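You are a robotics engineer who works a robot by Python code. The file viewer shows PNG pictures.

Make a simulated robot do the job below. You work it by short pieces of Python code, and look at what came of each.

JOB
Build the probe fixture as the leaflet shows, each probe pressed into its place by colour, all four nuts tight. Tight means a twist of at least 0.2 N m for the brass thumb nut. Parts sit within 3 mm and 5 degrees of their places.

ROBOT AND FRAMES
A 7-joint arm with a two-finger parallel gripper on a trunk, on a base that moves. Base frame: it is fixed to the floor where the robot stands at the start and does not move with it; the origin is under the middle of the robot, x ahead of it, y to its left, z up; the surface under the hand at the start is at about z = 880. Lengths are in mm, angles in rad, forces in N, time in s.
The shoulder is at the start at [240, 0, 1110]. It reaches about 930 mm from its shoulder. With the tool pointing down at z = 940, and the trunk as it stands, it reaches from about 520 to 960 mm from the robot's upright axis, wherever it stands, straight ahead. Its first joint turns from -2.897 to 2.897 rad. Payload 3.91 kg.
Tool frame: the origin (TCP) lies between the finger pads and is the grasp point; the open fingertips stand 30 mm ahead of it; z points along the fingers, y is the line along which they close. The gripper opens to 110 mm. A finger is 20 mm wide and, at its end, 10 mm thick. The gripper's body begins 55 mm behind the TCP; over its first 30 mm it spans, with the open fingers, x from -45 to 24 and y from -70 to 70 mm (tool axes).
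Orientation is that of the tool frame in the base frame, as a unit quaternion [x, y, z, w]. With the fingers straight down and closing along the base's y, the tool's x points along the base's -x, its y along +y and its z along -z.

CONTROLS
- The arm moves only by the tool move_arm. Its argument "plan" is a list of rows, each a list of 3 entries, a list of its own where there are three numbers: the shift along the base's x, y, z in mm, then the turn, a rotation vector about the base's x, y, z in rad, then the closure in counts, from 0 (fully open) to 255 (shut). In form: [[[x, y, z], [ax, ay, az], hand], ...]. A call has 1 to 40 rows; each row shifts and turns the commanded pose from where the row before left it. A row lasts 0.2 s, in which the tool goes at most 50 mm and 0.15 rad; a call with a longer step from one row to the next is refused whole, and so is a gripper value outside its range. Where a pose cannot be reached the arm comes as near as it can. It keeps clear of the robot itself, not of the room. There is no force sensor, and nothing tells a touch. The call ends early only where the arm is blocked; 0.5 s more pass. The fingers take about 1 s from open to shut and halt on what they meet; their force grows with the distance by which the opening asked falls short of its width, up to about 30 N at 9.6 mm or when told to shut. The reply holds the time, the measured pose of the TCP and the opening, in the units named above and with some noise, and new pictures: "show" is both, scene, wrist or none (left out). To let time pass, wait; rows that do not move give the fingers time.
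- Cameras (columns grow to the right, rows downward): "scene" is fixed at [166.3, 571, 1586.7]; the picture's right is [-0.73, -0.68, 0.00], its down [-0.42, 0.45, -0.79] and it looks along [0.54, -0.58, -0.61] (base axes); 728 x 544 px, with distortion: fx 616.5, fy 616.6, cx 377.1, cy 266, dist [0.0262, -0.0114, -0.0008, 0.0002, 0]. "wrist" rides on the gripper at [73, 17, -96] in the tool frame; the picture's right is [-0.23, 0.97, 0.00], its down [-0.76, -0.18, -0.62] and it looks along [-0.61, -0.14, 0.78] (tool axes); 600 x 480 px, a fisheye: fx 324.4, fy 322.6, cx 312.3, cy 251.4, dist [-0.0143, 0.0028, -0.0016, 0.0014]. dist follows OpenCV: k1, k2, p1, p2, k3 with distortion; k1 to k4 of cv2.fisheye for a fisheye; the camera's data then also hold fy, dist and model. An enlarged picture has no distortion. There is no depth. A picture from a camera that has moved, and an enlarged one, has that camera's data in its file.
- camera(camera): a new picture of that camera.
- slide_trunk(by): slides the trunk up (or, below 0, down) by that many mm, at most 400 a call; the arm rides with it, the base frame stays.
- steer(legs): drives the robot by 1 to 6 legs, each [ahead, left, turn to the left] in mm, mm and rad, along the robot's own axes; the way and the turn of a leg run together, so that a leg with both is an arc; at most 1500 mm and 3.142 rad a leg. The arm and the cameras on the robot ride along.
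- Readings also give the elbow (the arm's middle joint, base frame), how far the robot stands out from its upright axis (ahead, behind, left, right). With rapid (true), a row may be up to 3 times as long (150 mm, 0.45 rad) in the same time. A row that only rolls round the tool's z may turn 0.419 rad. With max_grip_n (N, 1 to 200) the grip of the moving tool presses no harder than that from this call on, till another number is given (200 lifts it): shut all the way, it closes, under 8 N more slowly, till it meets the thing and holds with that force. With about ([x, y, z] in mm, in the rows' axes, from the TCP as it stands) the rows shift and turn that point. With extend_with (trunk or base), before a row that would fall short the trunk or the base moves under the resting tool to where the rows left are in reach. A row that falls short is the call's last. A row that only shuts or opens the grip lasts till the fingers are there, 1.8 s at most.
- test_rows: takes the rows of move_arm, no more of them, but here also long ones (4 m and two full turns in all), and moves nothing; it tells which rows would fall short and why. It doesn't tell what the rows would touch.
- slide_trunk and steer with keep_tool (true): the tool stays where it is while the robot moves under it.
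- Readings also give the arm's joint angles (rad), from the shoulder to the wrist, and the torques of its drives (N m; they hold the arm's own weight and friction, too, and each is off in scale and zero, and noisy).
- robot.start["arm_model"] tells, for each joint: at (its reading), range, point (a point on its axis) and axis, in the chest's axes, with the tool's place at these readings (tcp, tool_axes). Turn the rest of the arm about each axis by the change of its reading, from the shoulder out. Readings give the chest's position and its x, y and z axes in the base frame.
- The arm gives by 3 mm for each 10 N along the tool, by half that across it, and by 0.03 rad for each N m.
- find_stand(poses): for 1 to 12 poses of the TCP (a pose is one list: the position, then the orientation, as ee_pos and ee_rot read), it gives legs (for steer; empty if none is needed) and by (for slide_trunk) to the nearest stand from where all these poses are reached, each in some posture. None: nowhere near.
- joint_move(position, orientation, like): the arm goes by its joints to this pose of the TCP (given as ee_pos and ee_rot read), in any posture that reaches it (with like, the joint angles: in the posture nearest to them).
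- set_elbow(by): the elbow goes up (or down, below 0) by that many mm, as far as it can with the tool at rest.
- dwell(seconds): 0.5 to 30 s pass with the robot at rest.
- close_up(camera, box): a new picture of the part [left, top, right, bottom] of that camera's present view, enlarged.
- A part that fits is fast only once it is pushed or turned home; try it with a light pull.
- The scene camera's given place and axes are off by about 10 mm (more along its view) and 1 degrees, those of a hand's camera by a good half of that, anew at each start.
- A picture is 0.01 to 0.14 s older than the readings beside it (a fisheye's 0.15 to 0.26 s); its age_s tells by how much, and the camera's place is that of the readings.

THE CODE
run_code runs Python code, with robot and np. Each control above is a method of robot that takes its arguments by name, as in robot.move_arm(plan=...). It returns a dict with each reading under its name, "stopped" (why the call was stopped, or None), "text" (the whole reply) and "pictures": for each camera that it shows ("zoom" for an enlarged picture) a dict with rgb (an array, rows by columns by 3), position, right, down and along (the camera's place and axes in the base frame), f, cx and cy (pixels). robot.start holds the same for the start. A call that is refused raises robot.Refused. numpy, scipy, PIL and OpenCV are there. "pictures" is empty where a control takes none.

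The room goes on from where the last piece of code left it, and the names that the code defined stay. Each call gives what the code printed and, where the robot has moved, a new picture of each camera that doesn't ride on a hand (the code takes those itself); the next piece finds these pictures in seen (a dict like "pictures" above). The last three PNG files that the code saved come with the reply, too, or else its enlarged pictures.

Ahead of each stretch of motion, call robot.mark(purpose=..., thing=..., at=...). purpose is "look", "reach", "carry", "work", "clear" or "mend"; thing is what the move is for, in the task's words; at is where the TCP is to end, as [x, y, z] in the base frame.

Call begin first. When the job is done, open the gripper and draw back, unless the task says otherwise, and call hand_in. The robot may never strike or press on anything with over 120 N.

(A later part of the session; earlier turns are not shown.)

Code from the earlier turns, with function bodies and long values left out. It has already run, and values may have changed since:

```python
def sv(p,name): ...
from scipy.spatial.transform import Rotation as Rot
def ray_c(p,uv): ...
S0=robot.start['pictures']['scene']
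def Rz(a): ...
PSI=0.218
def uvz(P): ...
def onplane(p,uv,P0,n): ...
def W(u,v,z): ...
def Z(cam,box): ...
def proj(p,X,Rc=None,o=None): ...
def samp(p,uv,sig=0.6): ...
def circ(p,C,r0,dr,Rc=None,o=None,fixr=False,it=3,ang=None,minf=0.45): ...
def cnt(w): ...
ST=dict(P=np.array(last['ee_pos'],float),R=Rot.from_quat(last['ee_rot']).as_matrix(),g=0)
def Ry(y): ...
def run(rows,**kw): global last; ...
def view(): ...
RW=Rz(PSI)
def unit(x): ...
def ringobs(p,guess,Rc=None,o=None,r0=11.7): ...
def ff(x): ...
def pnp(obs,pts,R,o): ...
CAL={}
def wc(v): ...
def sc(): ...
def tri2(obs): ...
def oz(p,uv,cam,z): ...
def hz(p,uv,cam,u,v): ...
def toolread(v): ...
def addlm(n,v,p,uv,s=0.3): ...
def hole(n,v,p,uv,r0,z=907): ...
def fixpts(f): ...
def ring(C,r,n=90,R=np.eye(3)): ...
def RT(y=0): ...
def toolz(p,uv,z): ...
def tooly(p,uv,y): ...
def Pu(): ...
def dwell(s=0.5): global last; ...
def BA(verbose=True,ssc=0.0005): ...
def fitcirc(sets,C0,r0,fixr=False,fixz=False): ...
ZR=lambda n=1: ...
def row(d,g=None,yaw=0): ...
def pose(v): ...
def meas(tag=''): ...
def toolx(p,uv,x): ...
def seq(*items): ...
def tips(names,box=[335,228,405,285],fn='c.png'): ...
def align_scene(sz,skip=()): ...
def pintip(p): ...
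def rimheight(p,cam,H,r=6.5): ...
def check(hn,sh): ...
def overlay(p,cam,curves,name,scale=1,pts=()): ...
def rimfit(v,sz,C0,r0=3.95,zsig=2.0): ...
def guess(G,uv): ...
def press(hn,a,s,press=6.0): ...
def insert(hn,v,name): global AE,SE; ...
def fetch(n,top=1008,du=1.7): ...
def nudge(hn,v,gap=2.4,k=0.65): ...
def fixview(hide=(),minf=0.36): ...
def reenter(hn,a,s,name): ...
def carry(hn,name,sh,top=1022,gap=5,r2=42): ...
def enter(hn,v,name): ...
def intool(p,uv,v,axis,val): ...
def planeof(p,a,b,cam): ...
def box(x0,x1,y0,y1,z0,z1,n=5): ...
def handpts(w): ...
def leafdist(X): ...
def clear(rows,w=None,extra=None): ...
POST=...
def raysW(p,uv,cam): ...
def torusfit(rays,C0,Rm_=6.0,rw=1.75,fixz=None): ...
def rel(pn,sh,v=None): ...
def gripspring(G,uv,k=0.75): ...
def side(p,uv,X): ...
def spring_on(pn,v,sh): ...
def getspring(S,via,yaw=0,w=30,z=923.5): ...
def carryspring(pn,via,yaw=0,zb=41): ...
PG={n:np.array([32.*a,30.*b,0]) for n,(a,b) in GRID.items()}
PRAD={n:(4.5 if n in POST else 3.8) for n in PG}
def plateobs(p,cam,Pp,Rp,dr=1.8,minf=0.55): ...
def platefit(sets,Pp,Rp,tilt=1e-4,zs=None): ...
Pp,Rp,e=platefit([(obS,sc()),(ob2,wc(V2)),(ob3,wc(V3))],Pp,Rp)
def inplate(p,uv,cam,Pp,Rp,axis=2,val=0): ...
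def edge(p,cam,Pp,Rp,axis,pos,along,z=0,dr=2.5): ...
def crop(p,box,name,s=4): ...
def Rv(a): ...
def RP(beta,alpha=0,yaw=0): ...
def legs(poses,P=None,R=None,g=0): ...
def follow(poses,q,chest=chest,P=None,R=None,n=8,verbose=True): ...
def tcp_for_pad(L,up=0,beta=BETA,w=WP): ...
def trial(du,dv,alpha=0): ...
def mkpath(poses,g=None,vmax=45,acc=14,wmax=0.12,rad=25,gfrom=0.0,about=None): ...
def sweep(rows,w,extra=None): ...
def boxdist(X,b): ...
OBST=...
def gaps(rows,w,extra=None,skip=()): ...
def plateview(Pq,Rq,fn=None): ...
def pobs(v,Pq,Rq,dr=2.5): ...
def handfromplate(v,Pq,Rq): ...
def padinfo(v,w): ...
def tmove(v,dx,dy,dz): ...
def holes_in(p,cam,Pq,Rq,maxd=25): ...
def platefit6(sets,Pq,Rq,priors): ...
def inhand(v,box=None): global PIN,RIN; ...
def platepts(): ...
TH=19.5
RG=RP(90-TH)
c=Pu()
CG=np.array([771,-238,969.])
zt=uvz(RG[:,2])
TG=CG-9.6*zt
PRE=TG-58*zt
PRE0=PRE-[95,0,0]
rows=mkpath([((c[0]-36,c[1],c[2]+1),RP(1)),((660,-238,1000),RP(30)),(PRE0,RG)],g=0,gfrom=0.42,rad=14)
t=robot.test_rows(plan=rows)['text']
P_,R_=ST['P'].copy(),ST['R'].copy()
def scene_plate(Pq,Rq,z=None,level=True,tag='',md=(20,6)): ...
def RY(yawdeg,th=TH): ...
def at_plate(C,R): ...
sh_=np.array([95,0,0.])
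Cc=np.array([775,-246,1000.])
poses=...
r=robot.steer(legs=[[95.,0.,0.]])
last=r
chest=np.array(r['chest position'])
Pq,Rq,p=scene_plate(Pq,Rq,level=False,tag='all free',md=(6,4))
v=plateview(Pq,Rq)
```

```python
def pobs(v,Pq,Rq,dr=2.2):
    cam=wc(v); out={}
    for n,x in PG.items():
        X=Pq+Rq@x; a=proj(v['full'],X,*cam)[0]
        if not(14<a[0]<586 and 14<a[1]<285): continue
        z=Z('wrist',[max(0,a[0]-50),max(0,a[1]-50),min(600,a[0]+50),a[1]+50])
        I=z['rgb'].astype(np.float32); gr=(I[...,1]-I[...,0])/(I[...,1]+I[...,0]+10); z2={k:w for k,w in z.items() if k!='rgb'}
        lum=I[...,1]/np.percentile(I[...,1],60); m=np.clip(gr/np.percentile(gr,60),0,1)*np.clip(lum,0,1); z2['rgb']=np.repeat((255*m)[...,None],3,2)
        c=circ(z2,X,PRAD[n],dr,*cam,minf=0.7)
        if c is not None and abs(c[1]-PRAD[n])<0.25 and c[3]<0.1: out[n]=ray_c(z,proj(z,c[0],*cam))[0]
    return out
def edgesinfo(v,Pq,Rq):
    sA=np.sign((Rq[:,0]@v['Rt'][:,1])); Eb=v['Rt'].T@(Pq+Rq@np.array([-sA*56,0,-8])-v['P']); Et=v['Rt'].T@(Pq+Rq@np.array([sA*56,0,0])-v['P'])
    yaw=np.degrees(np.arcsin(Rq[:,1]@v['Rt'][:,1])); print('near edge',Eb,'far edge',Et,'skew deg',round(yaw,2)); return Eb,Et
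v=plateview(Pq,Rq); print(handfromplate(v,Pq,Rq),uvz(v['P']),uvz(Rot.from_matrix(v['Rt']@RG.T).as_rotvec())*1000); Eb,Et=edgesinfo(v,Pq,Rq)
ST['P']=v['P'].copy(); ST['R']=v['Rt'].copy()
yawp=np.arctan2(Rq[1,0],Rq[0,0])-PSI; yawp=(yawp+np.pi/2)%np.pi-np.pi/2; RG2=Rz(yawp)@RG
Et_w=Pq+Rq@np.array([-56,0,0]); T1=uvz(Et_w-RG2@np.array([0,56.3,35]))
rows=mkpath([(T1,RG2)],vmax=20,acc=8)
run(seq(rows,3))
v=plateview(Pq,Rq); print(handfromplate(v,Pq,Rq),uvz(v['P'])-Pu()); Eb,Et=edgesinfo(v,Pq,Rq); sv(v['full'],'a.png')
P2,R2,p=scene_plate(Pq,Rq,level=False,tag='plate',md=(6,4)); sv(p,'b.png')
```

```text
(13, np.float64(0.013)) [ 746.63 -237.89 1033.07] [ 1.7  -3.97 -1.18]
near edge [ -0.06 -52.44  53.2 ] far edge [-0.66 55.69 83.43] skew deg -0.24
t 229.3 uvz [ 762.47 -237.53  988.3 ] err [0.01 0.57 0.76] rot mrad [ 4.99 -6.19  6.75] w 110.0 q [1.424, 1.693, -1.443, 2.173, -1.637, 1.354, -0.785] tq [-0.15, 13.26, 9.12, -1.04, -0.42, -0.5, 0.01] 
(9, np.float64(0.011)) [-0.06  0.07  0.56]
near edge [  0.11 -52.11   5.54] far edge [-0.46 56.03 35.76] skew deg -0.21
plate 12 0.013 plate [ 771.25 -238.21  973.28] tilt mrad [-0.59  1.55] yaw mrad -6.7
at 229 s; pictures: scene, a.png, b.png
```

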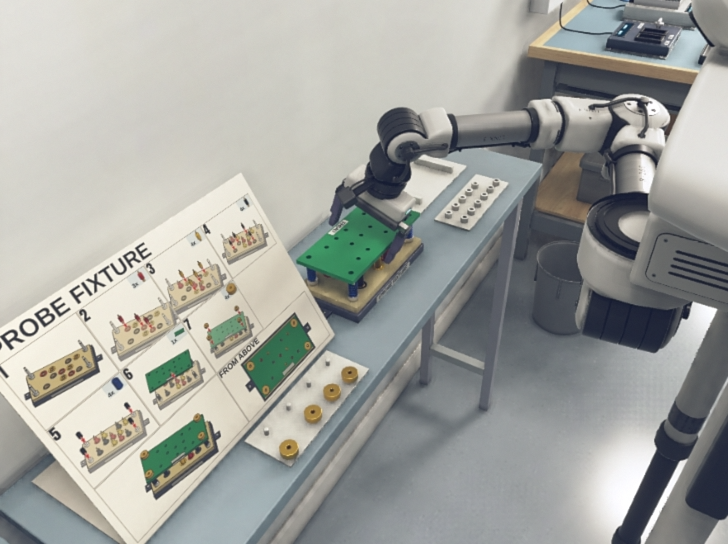

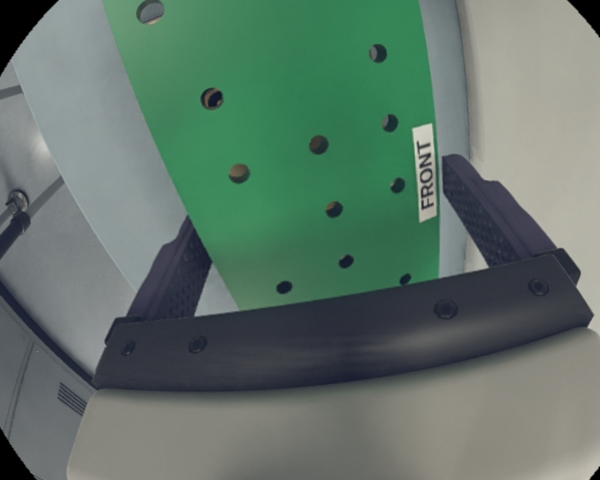

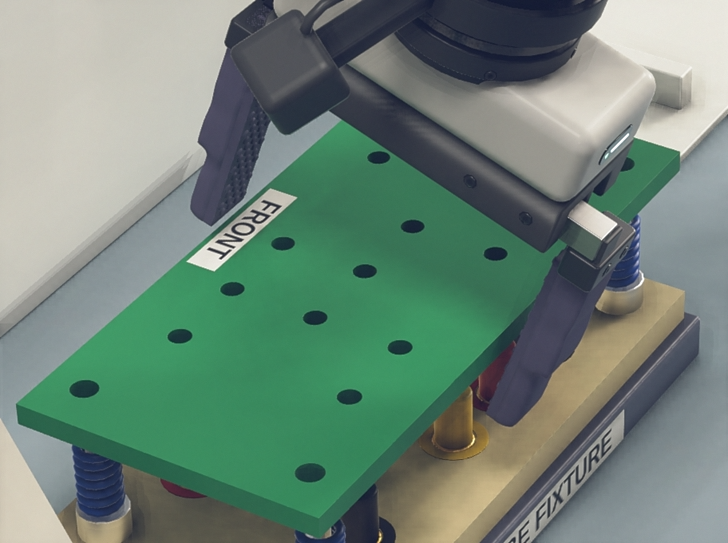

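```python
import inspect
Pq,Rq,p=scene_plate(Pq,Rq,z=973.3,tag='now')
v=plateview(Pq,Rq); print(handfromplate(v,Pq,Rq)); Eb,Et=edgesinfo(v,Pq,Rq)
print(uvz(v['P']),Pu(),TH)
sv(v['full'],'w.png'); sv(robot.camera(camera='scene')['pictures']['scene'],'s.png'); sv(p,'z.png')
```

```text
now 12 0.035 plate [ 771.21 -238.15  973.3 ] tilt mrad [-0.01  0.03] yaw mrad -6.4
(9, np.float64(0.011))
near edge [  0.11 -52.11   5.54] far edge [-0.46 56.03 35.77] skew deg -0.21
[ 762.4  -238.04  988.08] [ 762.46 -238.1   987.54] 19.5
at 229 s; pictures: w.png, s.png, z.png
```

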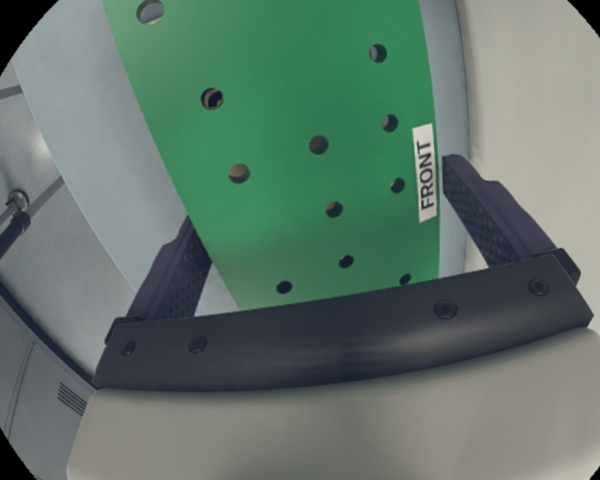

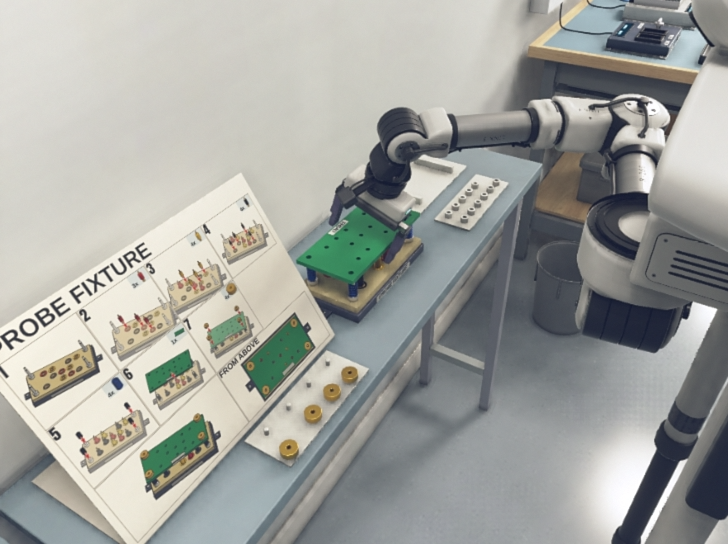

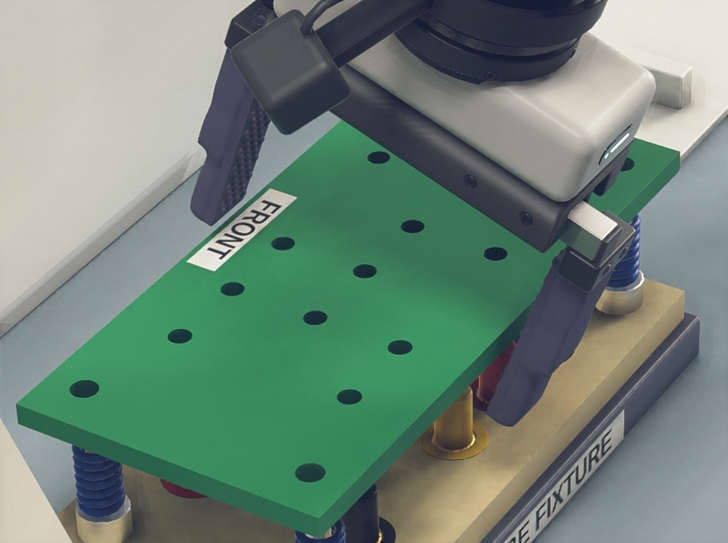

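```python
robot.mark(purpose='reach',thing='green plate',at=(ST['P']+ST['R']@np.array([0,1.9,11.3])).tolist())
d=np.array(tmove(v,0,1.85,3.0))
run(seq(tuple(d*0.6),tuple(d*0.4),3))
v=plateview(Pq,Rq); print(handfromplate(v,Pq,Rq)); Eb,Et=edgesinfo(v,Pq,Rq)
Pq2,Rq2,p=scene_plate(Pq,Rq,z=973.3,tag='now')
sv(v['full'],'w.png'); sv(p,'z.png')
```

```text
t 230.4 uvz [ 764.92 -238.07  985.1 ] err [-0.3   0.03 -0.24] rot mrad [ 4.99 -6.19  6.75] w 110.0 q [1.417, 1.691, -1.45, 2.166, -1.642, 1.353, -0.785] tq [-0.48, 13.57, 9.2, -1.36, -0.3, -0.36, 0.01] 
(8, np.float64(0.01))
near edge [  0.19 -52.76   2.25] far edge [-0.34 55.41 32.39] skew deg -0.19
now 11 0.034 plate [ 771.2  -238.14  973.3 ] tilt mrad [-0.    0.02] yaw mrad -6.4
at 230 s; pictures: scene, w.png, z.png
```

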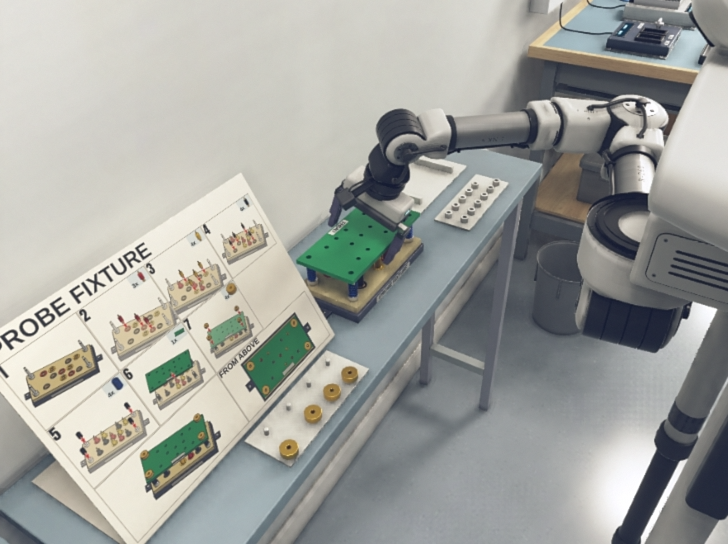

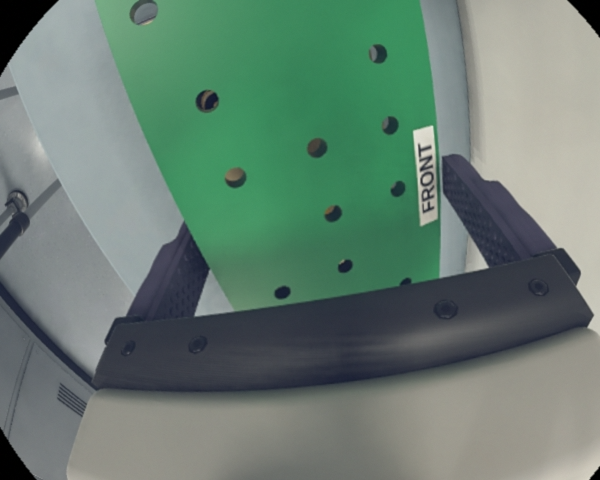

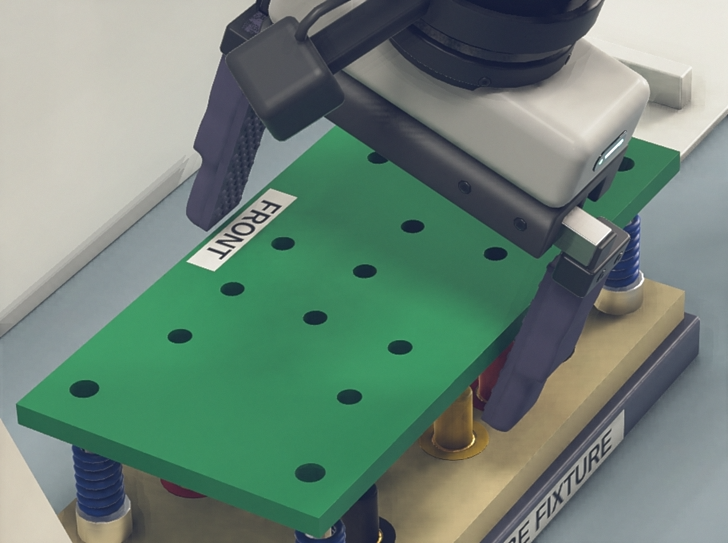

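```python
d=np.array(tmove(v,0,1.4,1.0))
run(seq(tuple(d),3))
v=plateview(Pq,Rq); print(handfromplate(v,Pq,Rq)); Eb,Et=edgesinfo(v,Pq,Rq)
Pq2,Rq2,p=scene_plate(Pq,Rq,z=973.3,tag='now')
sv(v['full'],'w.png'); sv(p,'z.png')
```

```text
t 231.3 uvz [ 768.19 -238.08  984.5 ] err [ 1.32  0.02 -0.37] rot mrad [ 4.23 -4.71  3.77] w 110.0 q [1.412, 1.689, -1.454, 2.157, -1.644, 1.351, -0.789] tq [-0.31, 13.7, 9.32, -1.32, -0.3, -0.43, 0.05] 
(9, np.float64(0.007))
near edge [  0.82 -54.97   0.2 ] far edge [ 0.17 53.15 30.5 ] skew deg -0.25
now 12 0.081 plate [ 771.18 -238.14  973.3 ] tilt mrad [-0.    0.03] yaw mrad -7.0
at 231 s; pictures: scene, w.png, z.png
```

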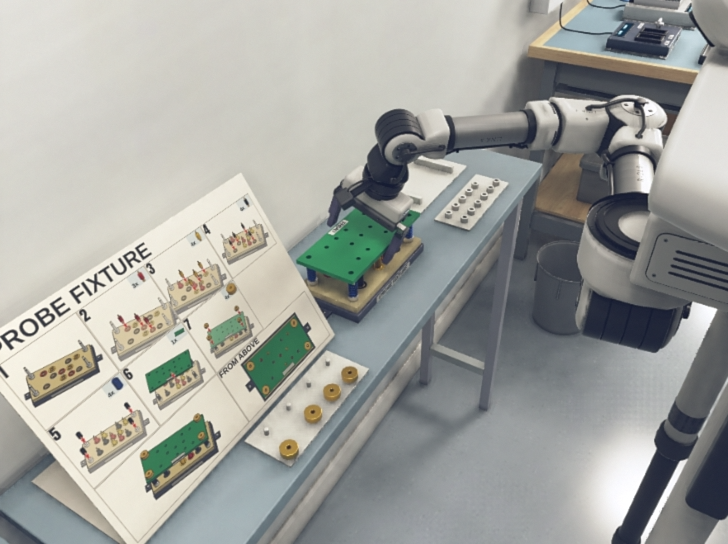

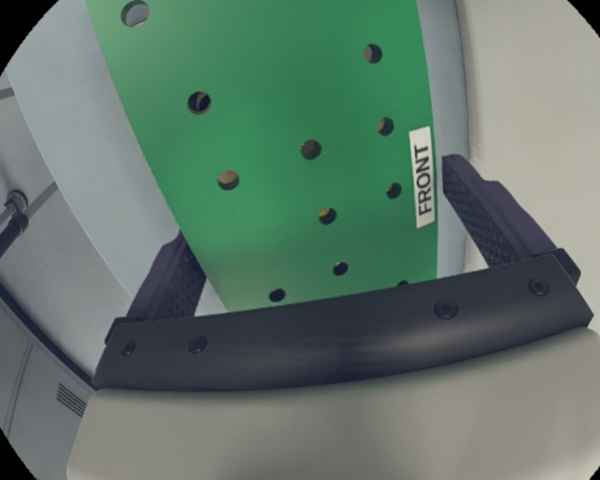

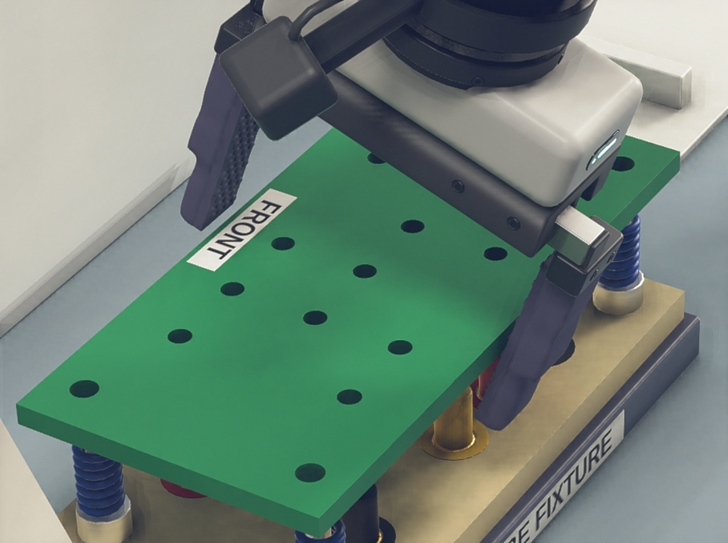

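```python
d=np.array(tmove(v,0,-0.3,6.0))
run(seq(tuple(d*0.55),tuple(d*0.45),3))
v=plateview(Pq,Rq)
Pq2,Rq2,p=scene_plate(Pq,Rq,z=973.3,tag='now')
print(handfromplate(v,Pq2,Rq2)); Eb,Et=edgesinfo(v,Pq2,Rq2)
sv(v['full'],'w.png'); sv(p,'z.png')
```

```text
t 232.4 uvz [ 770.36 -237.53  977.2 ] err [ 1.74  0.54 -1.92] rot mrad [ 0.99 -4.34  6.06] w 110.0 q [1.405, 1.684, -1.468, 2.155, -1.66, 1.344, -0.784] tq [-0.35, 13.78, 9.29, -1.0, -0.3, -0.35, 0.07] 
now 11 0.092 plate [ 771.16 -238.13  973.3 ] tilt mrad [-0.    0.02] yaw mrad -7.3
(9, np.float64(0.009))
near edge [ -0.22 -54.62  -6.27] far edge [-0.79 53.49 24.06] skew deg -0.23
at 232 s; pictures: scene, w.png, z.png
```

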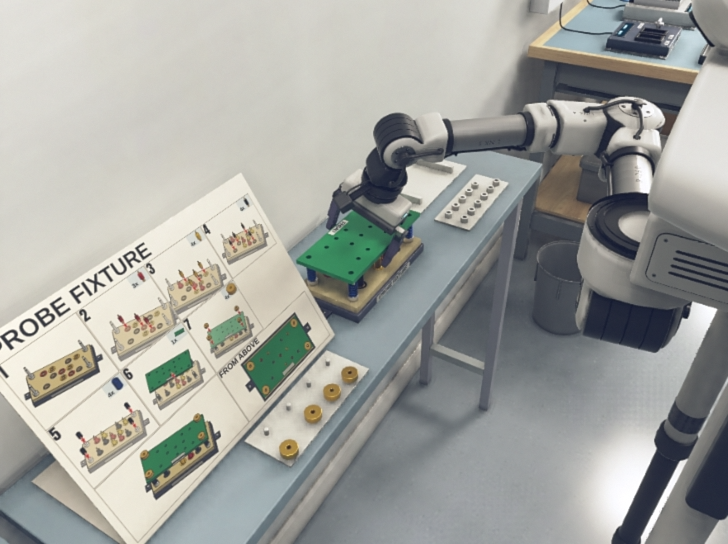

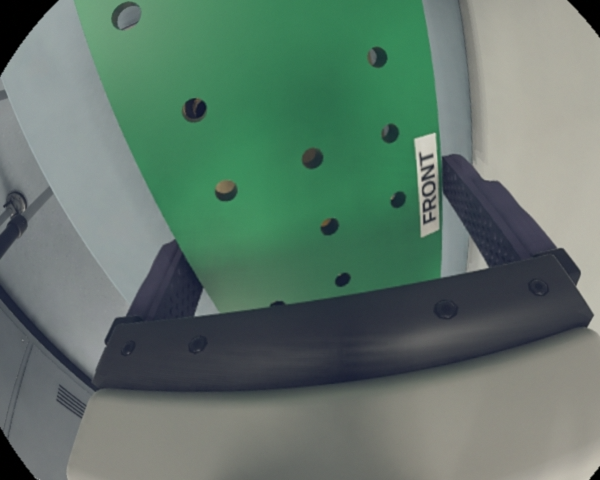

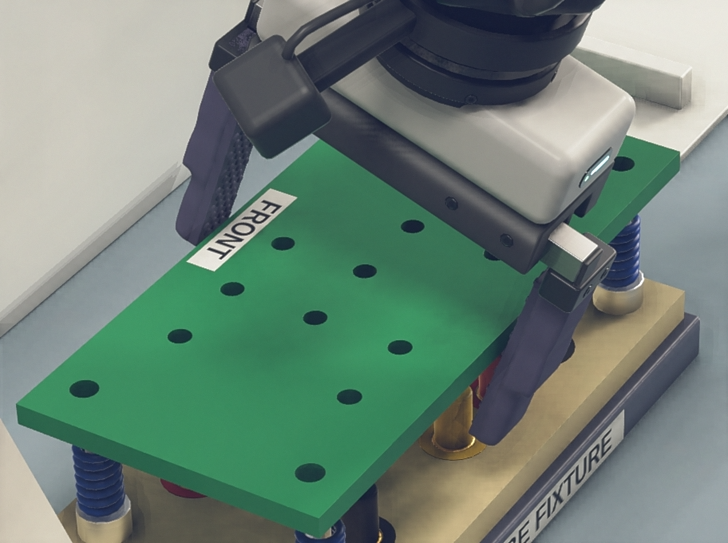

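```python
r=run(seq(('g',255),2),max_grip_n=200)
v=plateview(Pq,Rq)
Pq2,Rq2,p=scene_plate(Pq,Rq,level=False,tag='closed')
print(handfromplate(v,Pq2,Rq2)); Eb,Et=edgesinfo(v,Pq2,Rq2)
sv(v['full'],'w.png'); sv(p,'z.png')
```

```text
t 233.6 uvz [ 770.5  -237.36  977.3 ] err [ 1.88  0.72 -1.82] rot mrad [ 0.88 -5.73 -2.52] w 107.8 q [1.403, 1.686, -1.47, 2.157, -1.663, 1.344, -0.775] tq [-1.02, 13.58, 9.77, -1.26, -0.29, -0.39, 0.03] 
closed 11 0.098 plate [ 771.09 -237.17  974.21] tilt mrad [0.99 0.95] yaw mrad -6.8
(9, np.float64(0.013))
near edge [ -0.69 -54.1   -6.14] far edge [-0.36 53.97 24.33] skew deg 0.19
at 234 s; pictures: scene, w.png, z.png
```

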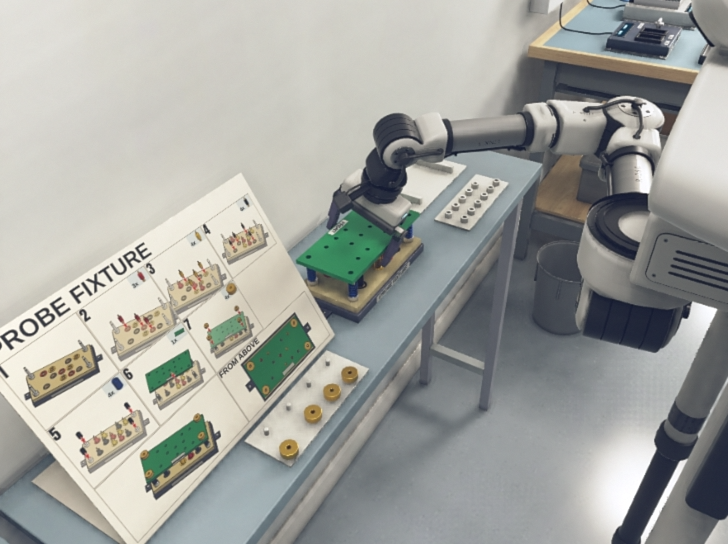

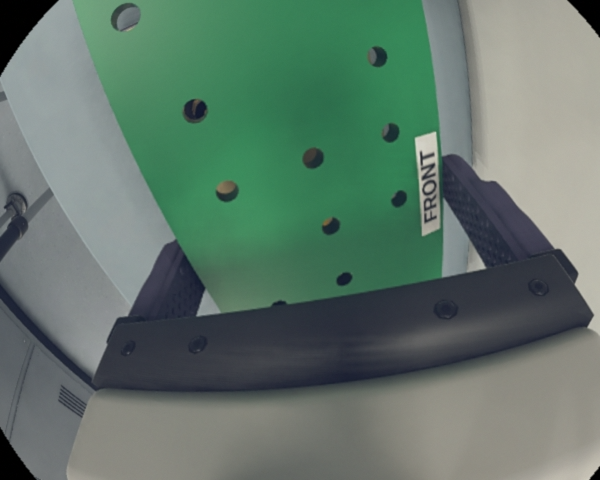

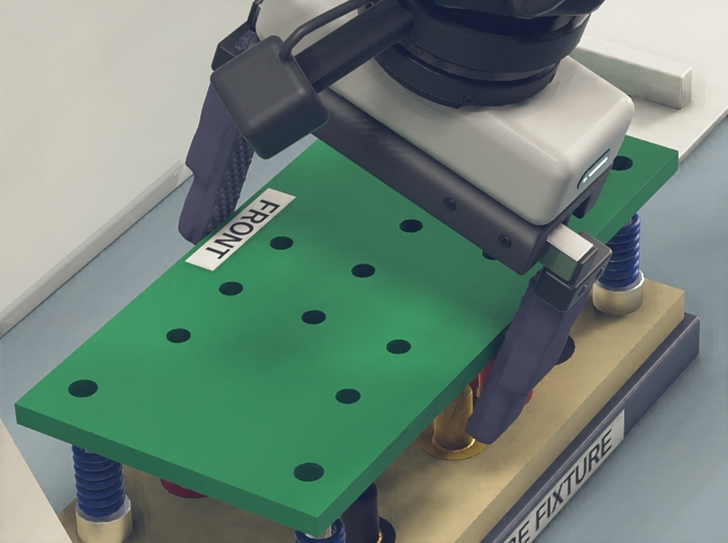

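```python
Pq,Rq=Pq2,Rq2
robot.mark(purpose='carry',thing='green plate',at=(ST['P']+W(0,0,26)).tolist())
r=run(seq((0,0,3),(0,0,6),(0,0,8),(0,0,6),(0,0,3),2))
v=plateview(Pq,Rq)
Pq2,Rq2,p=scene_plate(Pq+W(0,0,25.5),Rq,level=False,tag='lifted')
print(handfromplate(v,Pq2,Rq2)); Eb,Et=edgesinfo(v,Pq2,Rq2)
sv(v['full'],'w.png'); sv(p,'z.png')
```

```text
t 235.1 uvz [ 769.86 -237.01 1004.  ] err [ 1.24  1.06 -1.12] rot mrad [ 2.52 -1.46 -0.96] w 107.8 q [1.403, 1.719, -1.412, 2.142, -1.599, 1.375, -0.787] tq [-0.35, 14.13, 10.48, -1.68, -0.52, -0.57, 0.08] 
lifted 11 0.037 plate [ 770.64 -237.24 1000.45] tilt mrad [4.09 1.23] yaw mrad -6.8
(9, np.float64(0.012))
near edge [ -0.7  -54.09  -6.21] far edge [-0.36 53.95 24.38] skew deg 0.19
at 235 s; pictures: scene, w.png, z.png
```

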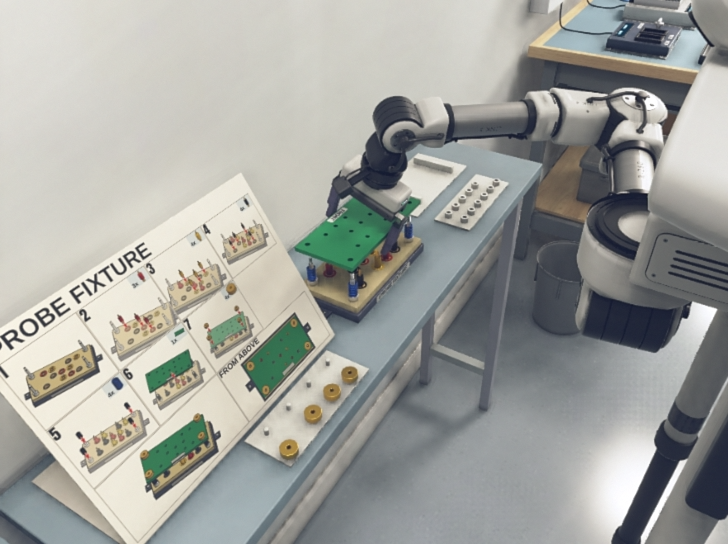

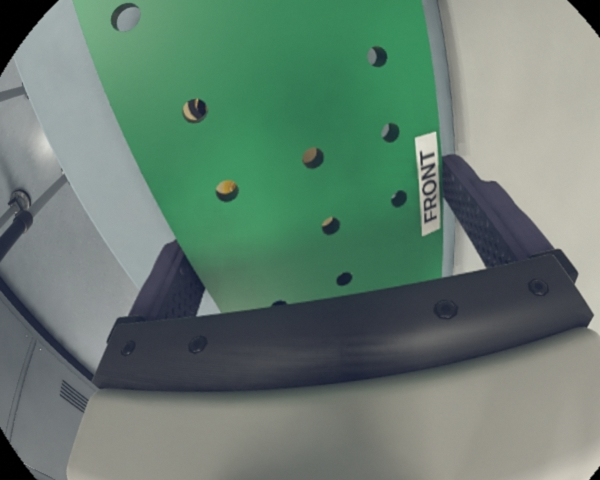

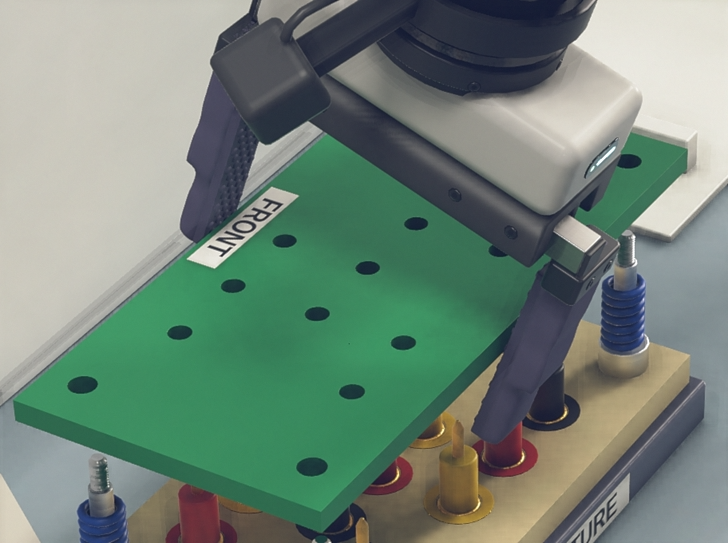

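```python
Pq,Rq=Pq2,Rq2
C0=uvz(Pq)-np.array([0,0,4]); print('C0',C0,'cmd',Pu(),'meas',uvz(v['P']))
off=uvz(v['P'])-C0; print('tcp rel. centre',off)
bias=Pu()-uvz(v['P']); print('bias',bias)
Ct=np.array([775.0,-246.1,C0[2]])
R0=ST['R'].copy()
poses=[]
for k in range(1,9):
    a=-np.pi*k/8+ (0.0068+CAL['fx'][3])*k/8
    C=C0+(Ct-C0)*min(1,k/6)
    poses.append((C+Rz(a)@off+bias*(1-k/8)+np.array([0.4,-0.6,0.0])*k/8,Rz(a)@R0))
print(CAL['fx'])
rows=mkpath(poses,vmax=45,acc=9,wmax=0.12,rad=10); print(len(rows))
print(robot.test_rows(plan=rows)['text'])
print(clear(rows,w=108))
q=follow(poses,np.array(last['joint angles']))
```

```text
C0 [ 770.64 -237.24  996.45] cmd [ 768.62 -238.08 1005.12] meas [ 767.63 -236.7  1005.04]
tcp rel. centre [-3.    0.55  8.58]
bias [ 0.98 -1.38  0.08]
[ 775.01 -246.12  909.57   -0.      1.  ]
31
every row is in reach
[64.84 17.06]
[ 769.71 -238.35 1005.11] [ 0.71  1.91 -1.49  2.17 -1.57  1.54  0.3 ] 0.0 elbow [ 628.93 -563.23 1233.37] wrist [ 706.57 -211.73 1198.32]
[ 771.19 -238.87 1005.1 ] [ 0.63  1.94 -1.54  2.09 -1.5   1.63  0.67] 0.0 elbow [ 640.44 -539.6  1241.53] wrist [ 723.02 -190.15 1198.31]
[ 772.93 -239.78 1005.09] [ 0.57  1.94 -1.57  1.99 -1.41  1.71  1.  ] 0.0 elbow [ 650.1  -522.1  1241.43] wrist [ 747.04 -176.34 1198.3 ]
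[ 774.78 -241.13 1005.08] [ 0.54  1.93 -1.6   1.9  -1.32  1.77  1.33] 0.0 elbow [ 657.35 -512.58 1235.28] wrist [ 775.1  -172.62 1198.29]
[ 776.54 -242.95 1005.07] [ 0.53  1.9  -1.6   1.82 -1.23  1.8   1.66] 0.0 elbow [ 661.71 -511.58 1225.24] wrist [ 803.02 -179.75 1198.28]
[ 778.05 -245.15 1005.06] [ 0.55  1.86 -1.59  1.76 -1.15  1.81  1.99] 0.0 elbow [ 662.6  -518.85 1212.96] wrist [ 826.67 -196.87 1198.27]
[ 778.46 -246.14 1005.05] [ 0.58  1.82 -1.56  1.73 -1.09  1.79  2.34] 0.0 elbow [ 659.82 -532.65 1199.41] wrist [ 841.83 -220.11 1198.26]
[ 778.41 -247.23 1005.04] [ 0.64  1.78 -1.52  1.74 -1.05  1.74  2.7 ] 0.0 elbow [ 652.53 -552.12 1185.49] wrist [ 846.92 -247.4  1198.25]
at 235 s; pictures: scene
```

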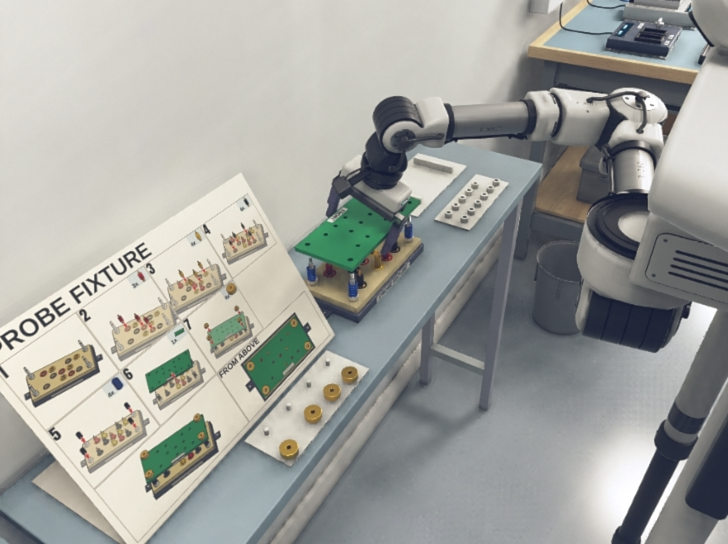

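```python
print({k:v for k,v in last.items() if k not in('pictures','text')})
H=handpts(108); X,Q=poses[-1]; A=(W(*X)+H@Q.T)@RW; i=A[:,0].argmax(); print(H[i],A[i])
print(OBST)
```

```text
{'stopped': None, 'clock': 235.1, 'ee_pos': [802.9, -64.9, 1004.0], 'ee_rot': [0.62, 0.766, 0.133, 0.106], 'gripper_width': 107.8, 'joint angles': [1.403, 1.719, -1.412, 2.142, -1.599, 1.375, -0.787], 'joint torques': [-0.35, 14.13, 10.48, -1.68, -0.52, -0.57, 0.08], 'elbow': [503.3, -355.0, 1172.9], "joints allow a turn about the tool's z of": [3.84, -2.094], 'trunk travel left (down, up)': [-628.0, 54.0], 'robot x, y, heading': [103.4, -94.4, 0.216], 'stands out': [758.0, 340.0, 340.0, 416.0], 'chest position': [241.0, -64.0, 1112.9], 'chest axes': [[0.976, 0.2176, -0.0002], [-0.2176, 0.976, 0.0], [0.0002, 0.0, 1.0]]}
[  -0.  -68. -205.] [ 910.94 -247.57 1175.58]
{'table': (625, 940, -818, 600, 840, 880), 'cupsB': (709, 726, -636, -482, 880, 894.5), 'cupsF': (673, 690, -670, -482, 880, 894.5), 'stand': (773, 905, -710, -461, 880, 883), 'plate': (715, 827, -353, -123, 965, 973), 'fixture': (712, 838, -368, -125, 880, 909.6), 'probes': (736, 814, -313, -179, 909, 944), 'pFR': (725, 741, -352, -336, 909, 965), 'pBR': (809, 825, -352, -336, 909, 965), 'pFL': (725, 741, -156, -140, 909, 965), 'pBL': (809, 825, -156, -140, 909, 965), 'wall': (938, 999, -2000, 2000, 0, 2000)}
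at 235 s; pictures: none, as the robot has not moved
```

```python
robot.mark(purpose='carry',thing='green plate',at=W(*poses[-1][0]).tolist())
r=run(rows+seq(2))
Rf=Rz(PSI+CAL['fx'][3])
v=plateview(Pq,Rq)
Pq2,Rq2,p=scene_plate(W(775,-246.1,1000.4),Rf,level=False,tag='turned')
print(handfromplate(v,Pq2,Rq2)); Eb,Et=edgesinfo(v,Pq2,Rq2)
sv(v['full'],'w.png'); sv(p,'z.png')
```

```text
t 241.8 uvz [ 777.36 -247.07 1003.8 ] err [-1.04  0.16 -1.24] rot mrad [-2.09 -1.15 -0.76] w 107.8 q [1.066, 1.873, -1.649, 1.614, -1.1, 1.777, 2.11] tq [-0.47, 18.01, 10.13, -2.11, 0.21, 0.45, -0.01] 
turned 12 0.011 plate [ 775.04 -247.02  999.22] tilt mrad [-7.4   2.18] yaw mrad -2.3
(9, np.float64(0.011))
near edge [ -0.66 -54.11  -6.07] far edge [-0.34 53.97 24.37] skew deg 0.19
at 242 s; pictures: scene, w.png, z.png
```

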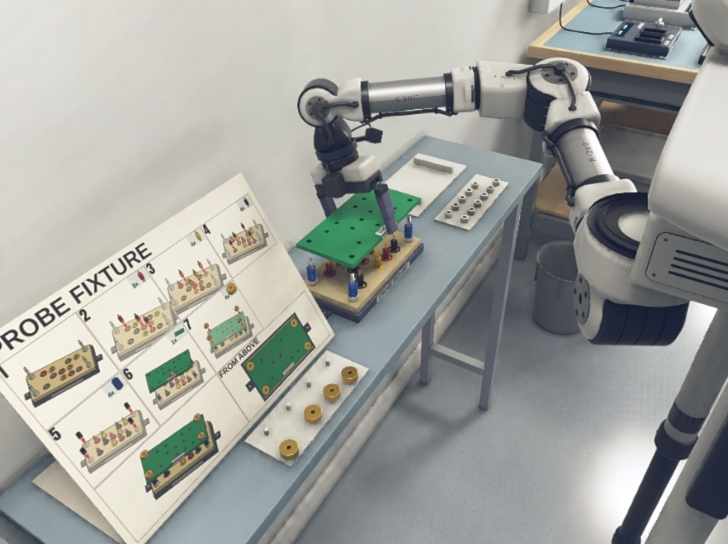

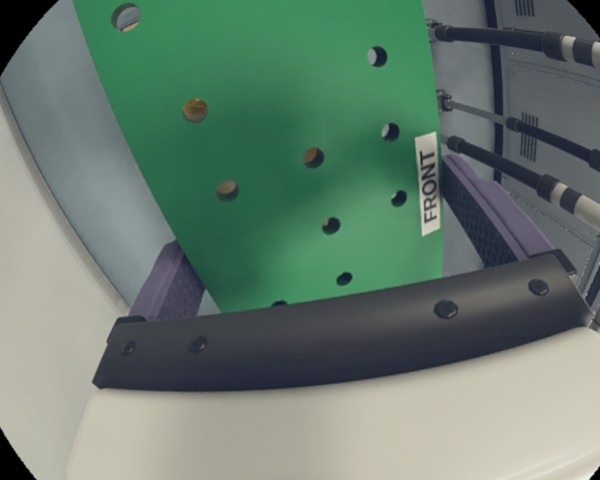

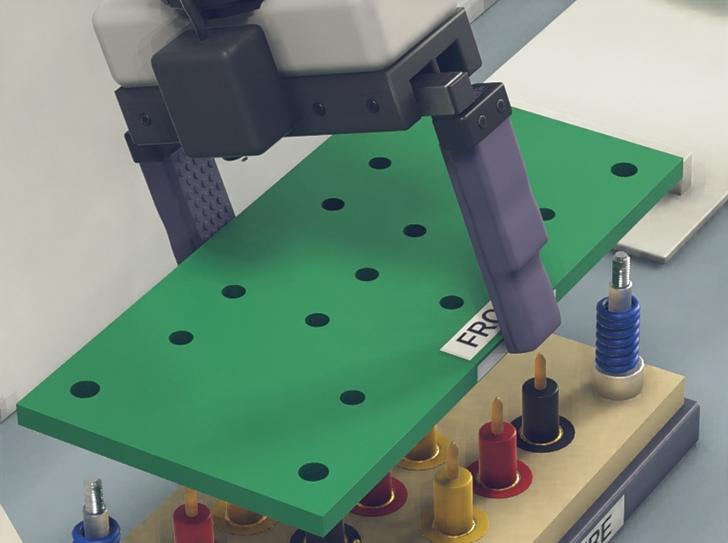

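```python
Pq,Rq=Pq2,Rq2
print(CAL['fx'][3]*1000)
def holeerr(Pq,Rq):
    out={}
    for n,X in POST.items():
        X=np.array(X); best=min((Pq+Rq@(x-np.array([0,0,8.])) for x in PG.values()),key=lambda Y:np.linalg.norm((Y-X)[:2]))
        d=uvz(best-X); out[n]=(round(d[0],2),round(d[1],2),round(best[2],1))
    return {k:tuple(float(x) for x in v) for k,v in out.items()}
print(holeerr(Pq,Rq))
def plate_rows(Pq,Rq,z,gain=1.0,rg=1.0,fr=(0.15,0.35,0.35,0.15),off=(0,0)):
    Pt=W(CAL['fx'][0]+off[0],CAL['fx'][1]+off[1],z); rv=Rot.from_matrix(Rf@Rq.T).as_rotvec()*rg
    d=Pt-Pq; d[:2]*=gain
    arm=ST['P']-Pq; d=d+Rot.from_rotvec(rv).as_matrix()@arm-arm
    return [[(d*f).tolist(),(rv*f).tolist(),ST['g']] for f in fr]
rows=plate_rows(Pq,Rq,976.5)
robot.mark(purpose='carry',thing='green plate',at=(ST['P']+W(0,0,-45)).tolist())
r=run(rows+seq(2))
Pq2,Rq2,p=scene_plate(W(775,-246.1,976.5),Rf,level=False,tag='low'); print(holeerr(Pq2,Rq2))
sv(p,'z.png')
```

```text
-2.6495667288235785
{'BR': (0.13, -0.9, 991.7), 'FR': (0.13, -0.93, 991.1), 'BL': (0.05, -0.9, 991.3), 'FL': (0.06, -0.93, 990.7)}
t 243.1 uvz [ 779.1  -246.64  981.1 ] err [ 0.68 -0.29 -1.19] rot mrad [ 0.03  4.99 -1.11] w 107.8 q [1.056, 1.843, -1.682, 1.616, -1.121, 1.754, 2.11] tq [-0.15, 18.66, 10.33, -2.1, 0.26, 0.36, 0.05] 
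low 13 0.136 plate [ 775.67 -245.13  976.55] tilt mrad [ 5.7 -2.6] yaw mrad -0.6
{'BR': (0.82, 1.1, 968.1), 'FR': (0.82, 0.92, 968.5), 'BL': (0.42, 1.1, 968.6), 'FL': (0.42, 0.92, 969.0)}
at 243 s; pictures: scene, z.png
```

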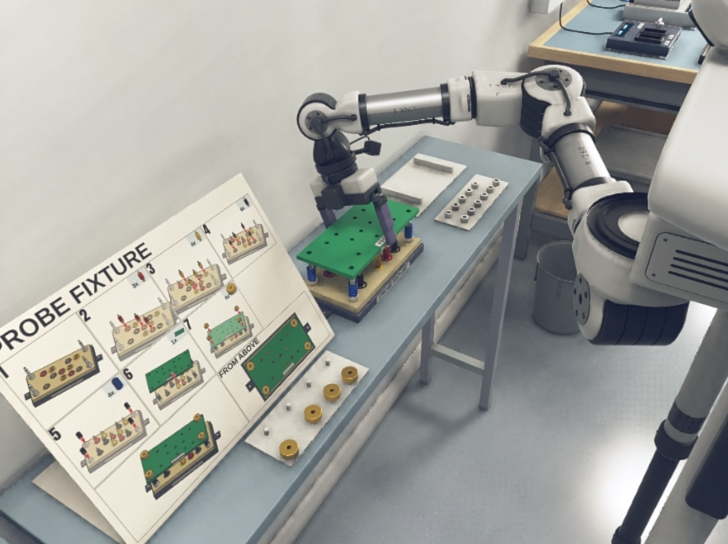

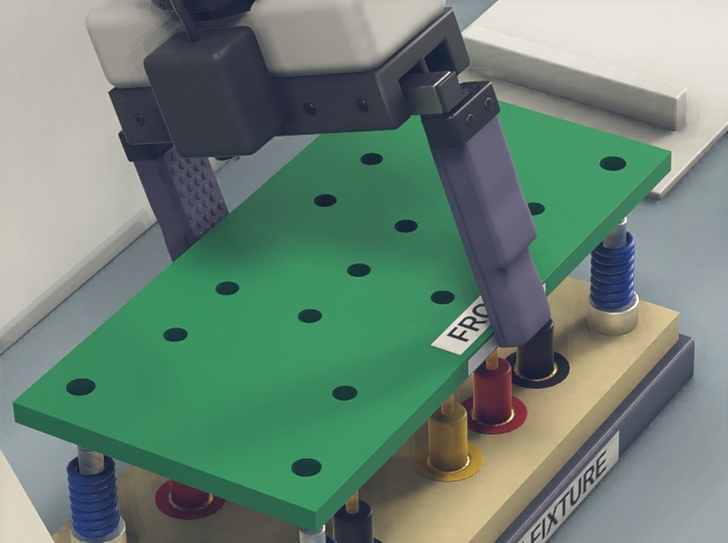

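```python
Pq,Rq=Pq2,Rq2
rows=plate_rows(Pq,Rq,976.0,gain=0.55,rg=0.45,fr=(1,))
r=run(rows+seq((0,0,-2.5),(0,0,-3),(0,0,-3),(0,0,-2),2))
Pq2,Rq2,p=scene_plate(W(775,-246.1,965.5),Rf,level=False,tag='on studs',md=(20,6,1.5)); print(holeerr(Pq2,Rq2))
sv(p,'z.png')
```

```text
t 244.6 uvz [ 778.35 -246.78  971.  ] err [ 0.31  0.11 -0.25] rot mrad [ 1.2   7.55 -0.19] w 107.8 q [1.058, 1.831, -1.696, 1.625, -1.134, 1.738, 2.112] tq [-0.54, 17.76, 10.12, -2.27, 0.27, 0.52, 0.07] 
on studs 10 0.02 plate [ 774.88 -245.97  965.5 ] tilt mrad [ 4.86 -1.77] yaw mrad -0.1
{'BR': (0.08, 0.27, 957.1), 'FR': (0.09, 0.06, 957.5), 'BL': (-0.41, 0.27, 957.5), 'FL': (-0.41, 0.06, 957.9)}
at 245 s; pictures: scene, z.png
```

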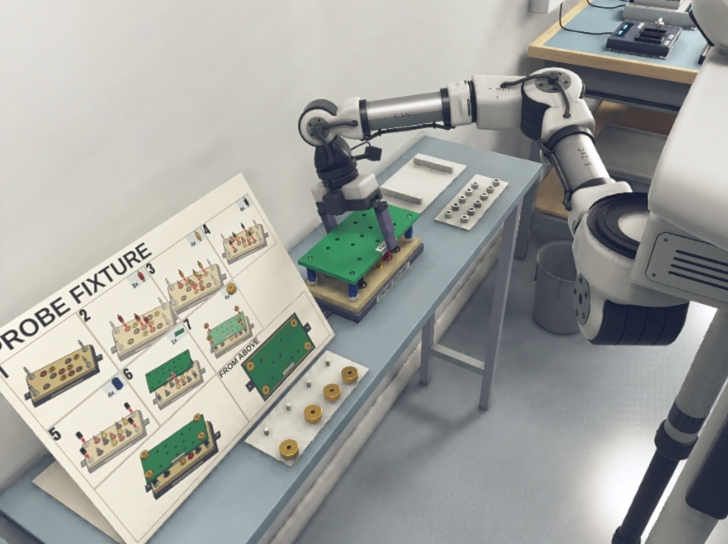

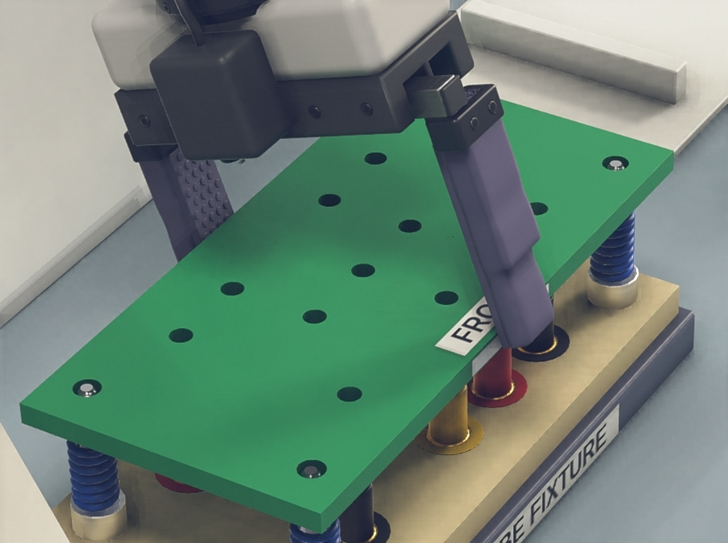

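```python
Pq,Rq=Pq2,Rq2
rows=plate_rows(Pq,Rq,959.0,gain=0.6,rg=0.6,fr=(0.3,0.3,0.25,0.15))
r=run(rows+seq(2))
Pq2,Rq2,p=scene_plate(W(775,-246.1,959.5),Rf,level=False,tag='shoulders',md=(20,6,1.5)); print(holeerr(Pq2,Rq2))
v=plateview(Pq2,Rq2); print(handfromplate(v,Pq2,Rq2)); Eb,Et=edgesinfo(v,Pq2,Rq2)
sv(p,'z.png')
```

```text
t 245.9 uvz [ 777.83 -246.36  964.6 ] err [-0.26  0.62 -0.16] rot mrad [-0.29 -2.11  3.04] w 107.8 q [1.061, 1.826, -1.702, 1.637, -1.148, 1.719, 2.117] tq [-0.35, 18.31, 10.18, -2.01, 0.27, 0.47, 0.06] 
shoulders 9 0.011 plate [ 774.7  -245.65  959.18] tilt mrad [-7.4   1.05] yaw mrad -0.2
{'BR': (-0.02, 0.56, 951.6), 'FR': (-0.02, 0.36, 951.0), 'BL': (-0.49, 0.56, 951.4), 'FL': (-0.49, 0.36, 950.8)}
(9, np.float64(0.009))
near edge [ -0.68 -54.09  -6.14] far edge [-0.35 53.96 24.43] skew deg 0.19
at 246 s; pictures: scene, z.png
```

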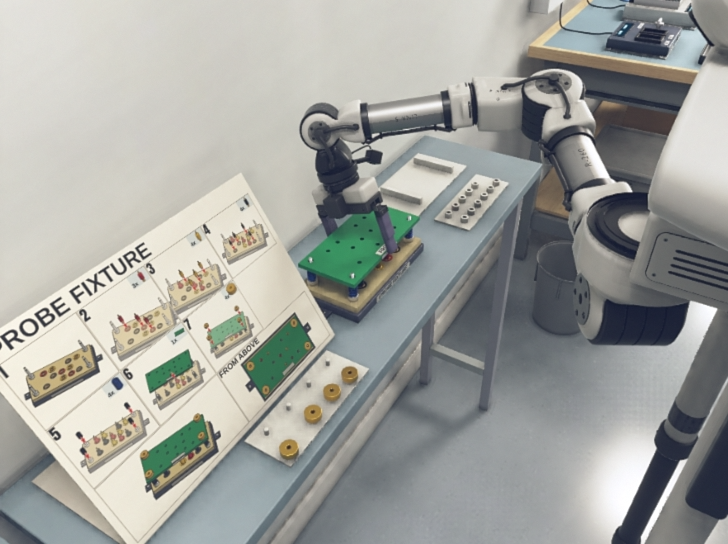

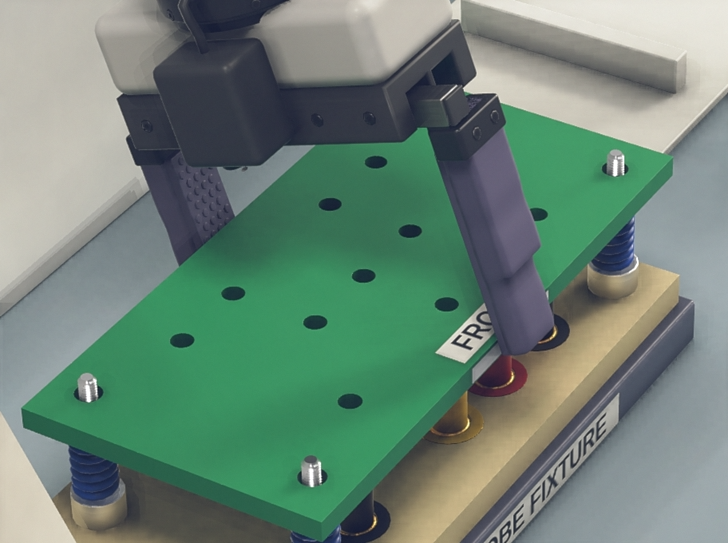

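```python
Pq,Rq=Pq2,Rq2
tipA=v['P']+v['Rt']@np.array([0,-65,30]); print('tip A',uvz(tipA))
r=run(seq((0.2,-0.3,-2.0),(0.1,-0.1,-1.5),1))
Pq2,Rq2,p=scene_plate(W(775,-246.1,955.7),Rf,level=False,tag='low',md=(20,6,1.5)); print(holeerr(Pq2,Rq2))
robot.mark(purpose='clear',thing='green plate',at=ST['P'].tolist())
r=run(seq(('g',0),2))
Pq2,Rq2,p=scene_plate(W(775,-246.1,953.7),Rf,level=False,tag='released',md=(20,6,1.5)); print(holeerr(Pq2,Rq2))
v=plateview(Pq2,Rq2); print(handfromplate(v,Pq2,Rq2)); Eb,Et=edgesinfo(v,Pq2,Rq2)
sv(p,'z.png')
p=Z('scene',[270,355,370,470]); sv(p,'n.png')
p=Z('scene',[195,275,275,370]); sv(p,'l.png')
```

```text
tip A [ 829.   -246.46  913.89]
t 246.6 uvz [ 779.08 -246.74  959.3 ] err [ 0.68  0.64 -1.96] rot mrad [-0.51 -1.84  1.8 ] w 107.8 q [1.061, 1.82, -1.709, 1.637, -1.154, 1.714, 2.115] tq [-0.08, 18.14, 10.22, -1.61, -0.02, 0.25, -0.01] 
low 9 0.01 plate [ 774.54 -246.7   955.92] tilt mrad [-7.31  1.1 ] yaw mrad -2.1
{'BR': (-0.36, -0.57, 948.3), 'FR': (-0.36, -0.61, 947.7), 'BL': (-0.46, -0.57, 948.1), 'FL': (-0.46, -0.61, 947.5)}
t 247.4 uvz [ 779.13 -246.95  959.6 ] err [ 0.74  0.43 -1.66] rot mrad [-1.08 -4.82  0.32] w 109.9 q [1.061, 1.82, -1.707, 1.637, -1.154, 1.714, 2.115] tq [-1.09, 17.23, 8.94, -1.85, 0.21, 0.09, 0.09] 
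released 9 0.009 plate [ 774.23 -246.59  953.62] tilt mrad [-0.49  0.83] yaw mrad -2.5
{'BR': (-0.76, -0.47, 945.7), 'FR': (-0.76, -0.48, 945.7), 'BL': (-0.78, -0.47, 945.6), 'FL': (-0.78, -0.48, 945.5)}
(9, np.float64(0.007))
near edge [ -0.59 -54.69  -3.96] far edge [-0.4  53.63 25.62] skew deg 0.14
at 247 s; pictures: scene, z.png, n.png, l.png
```

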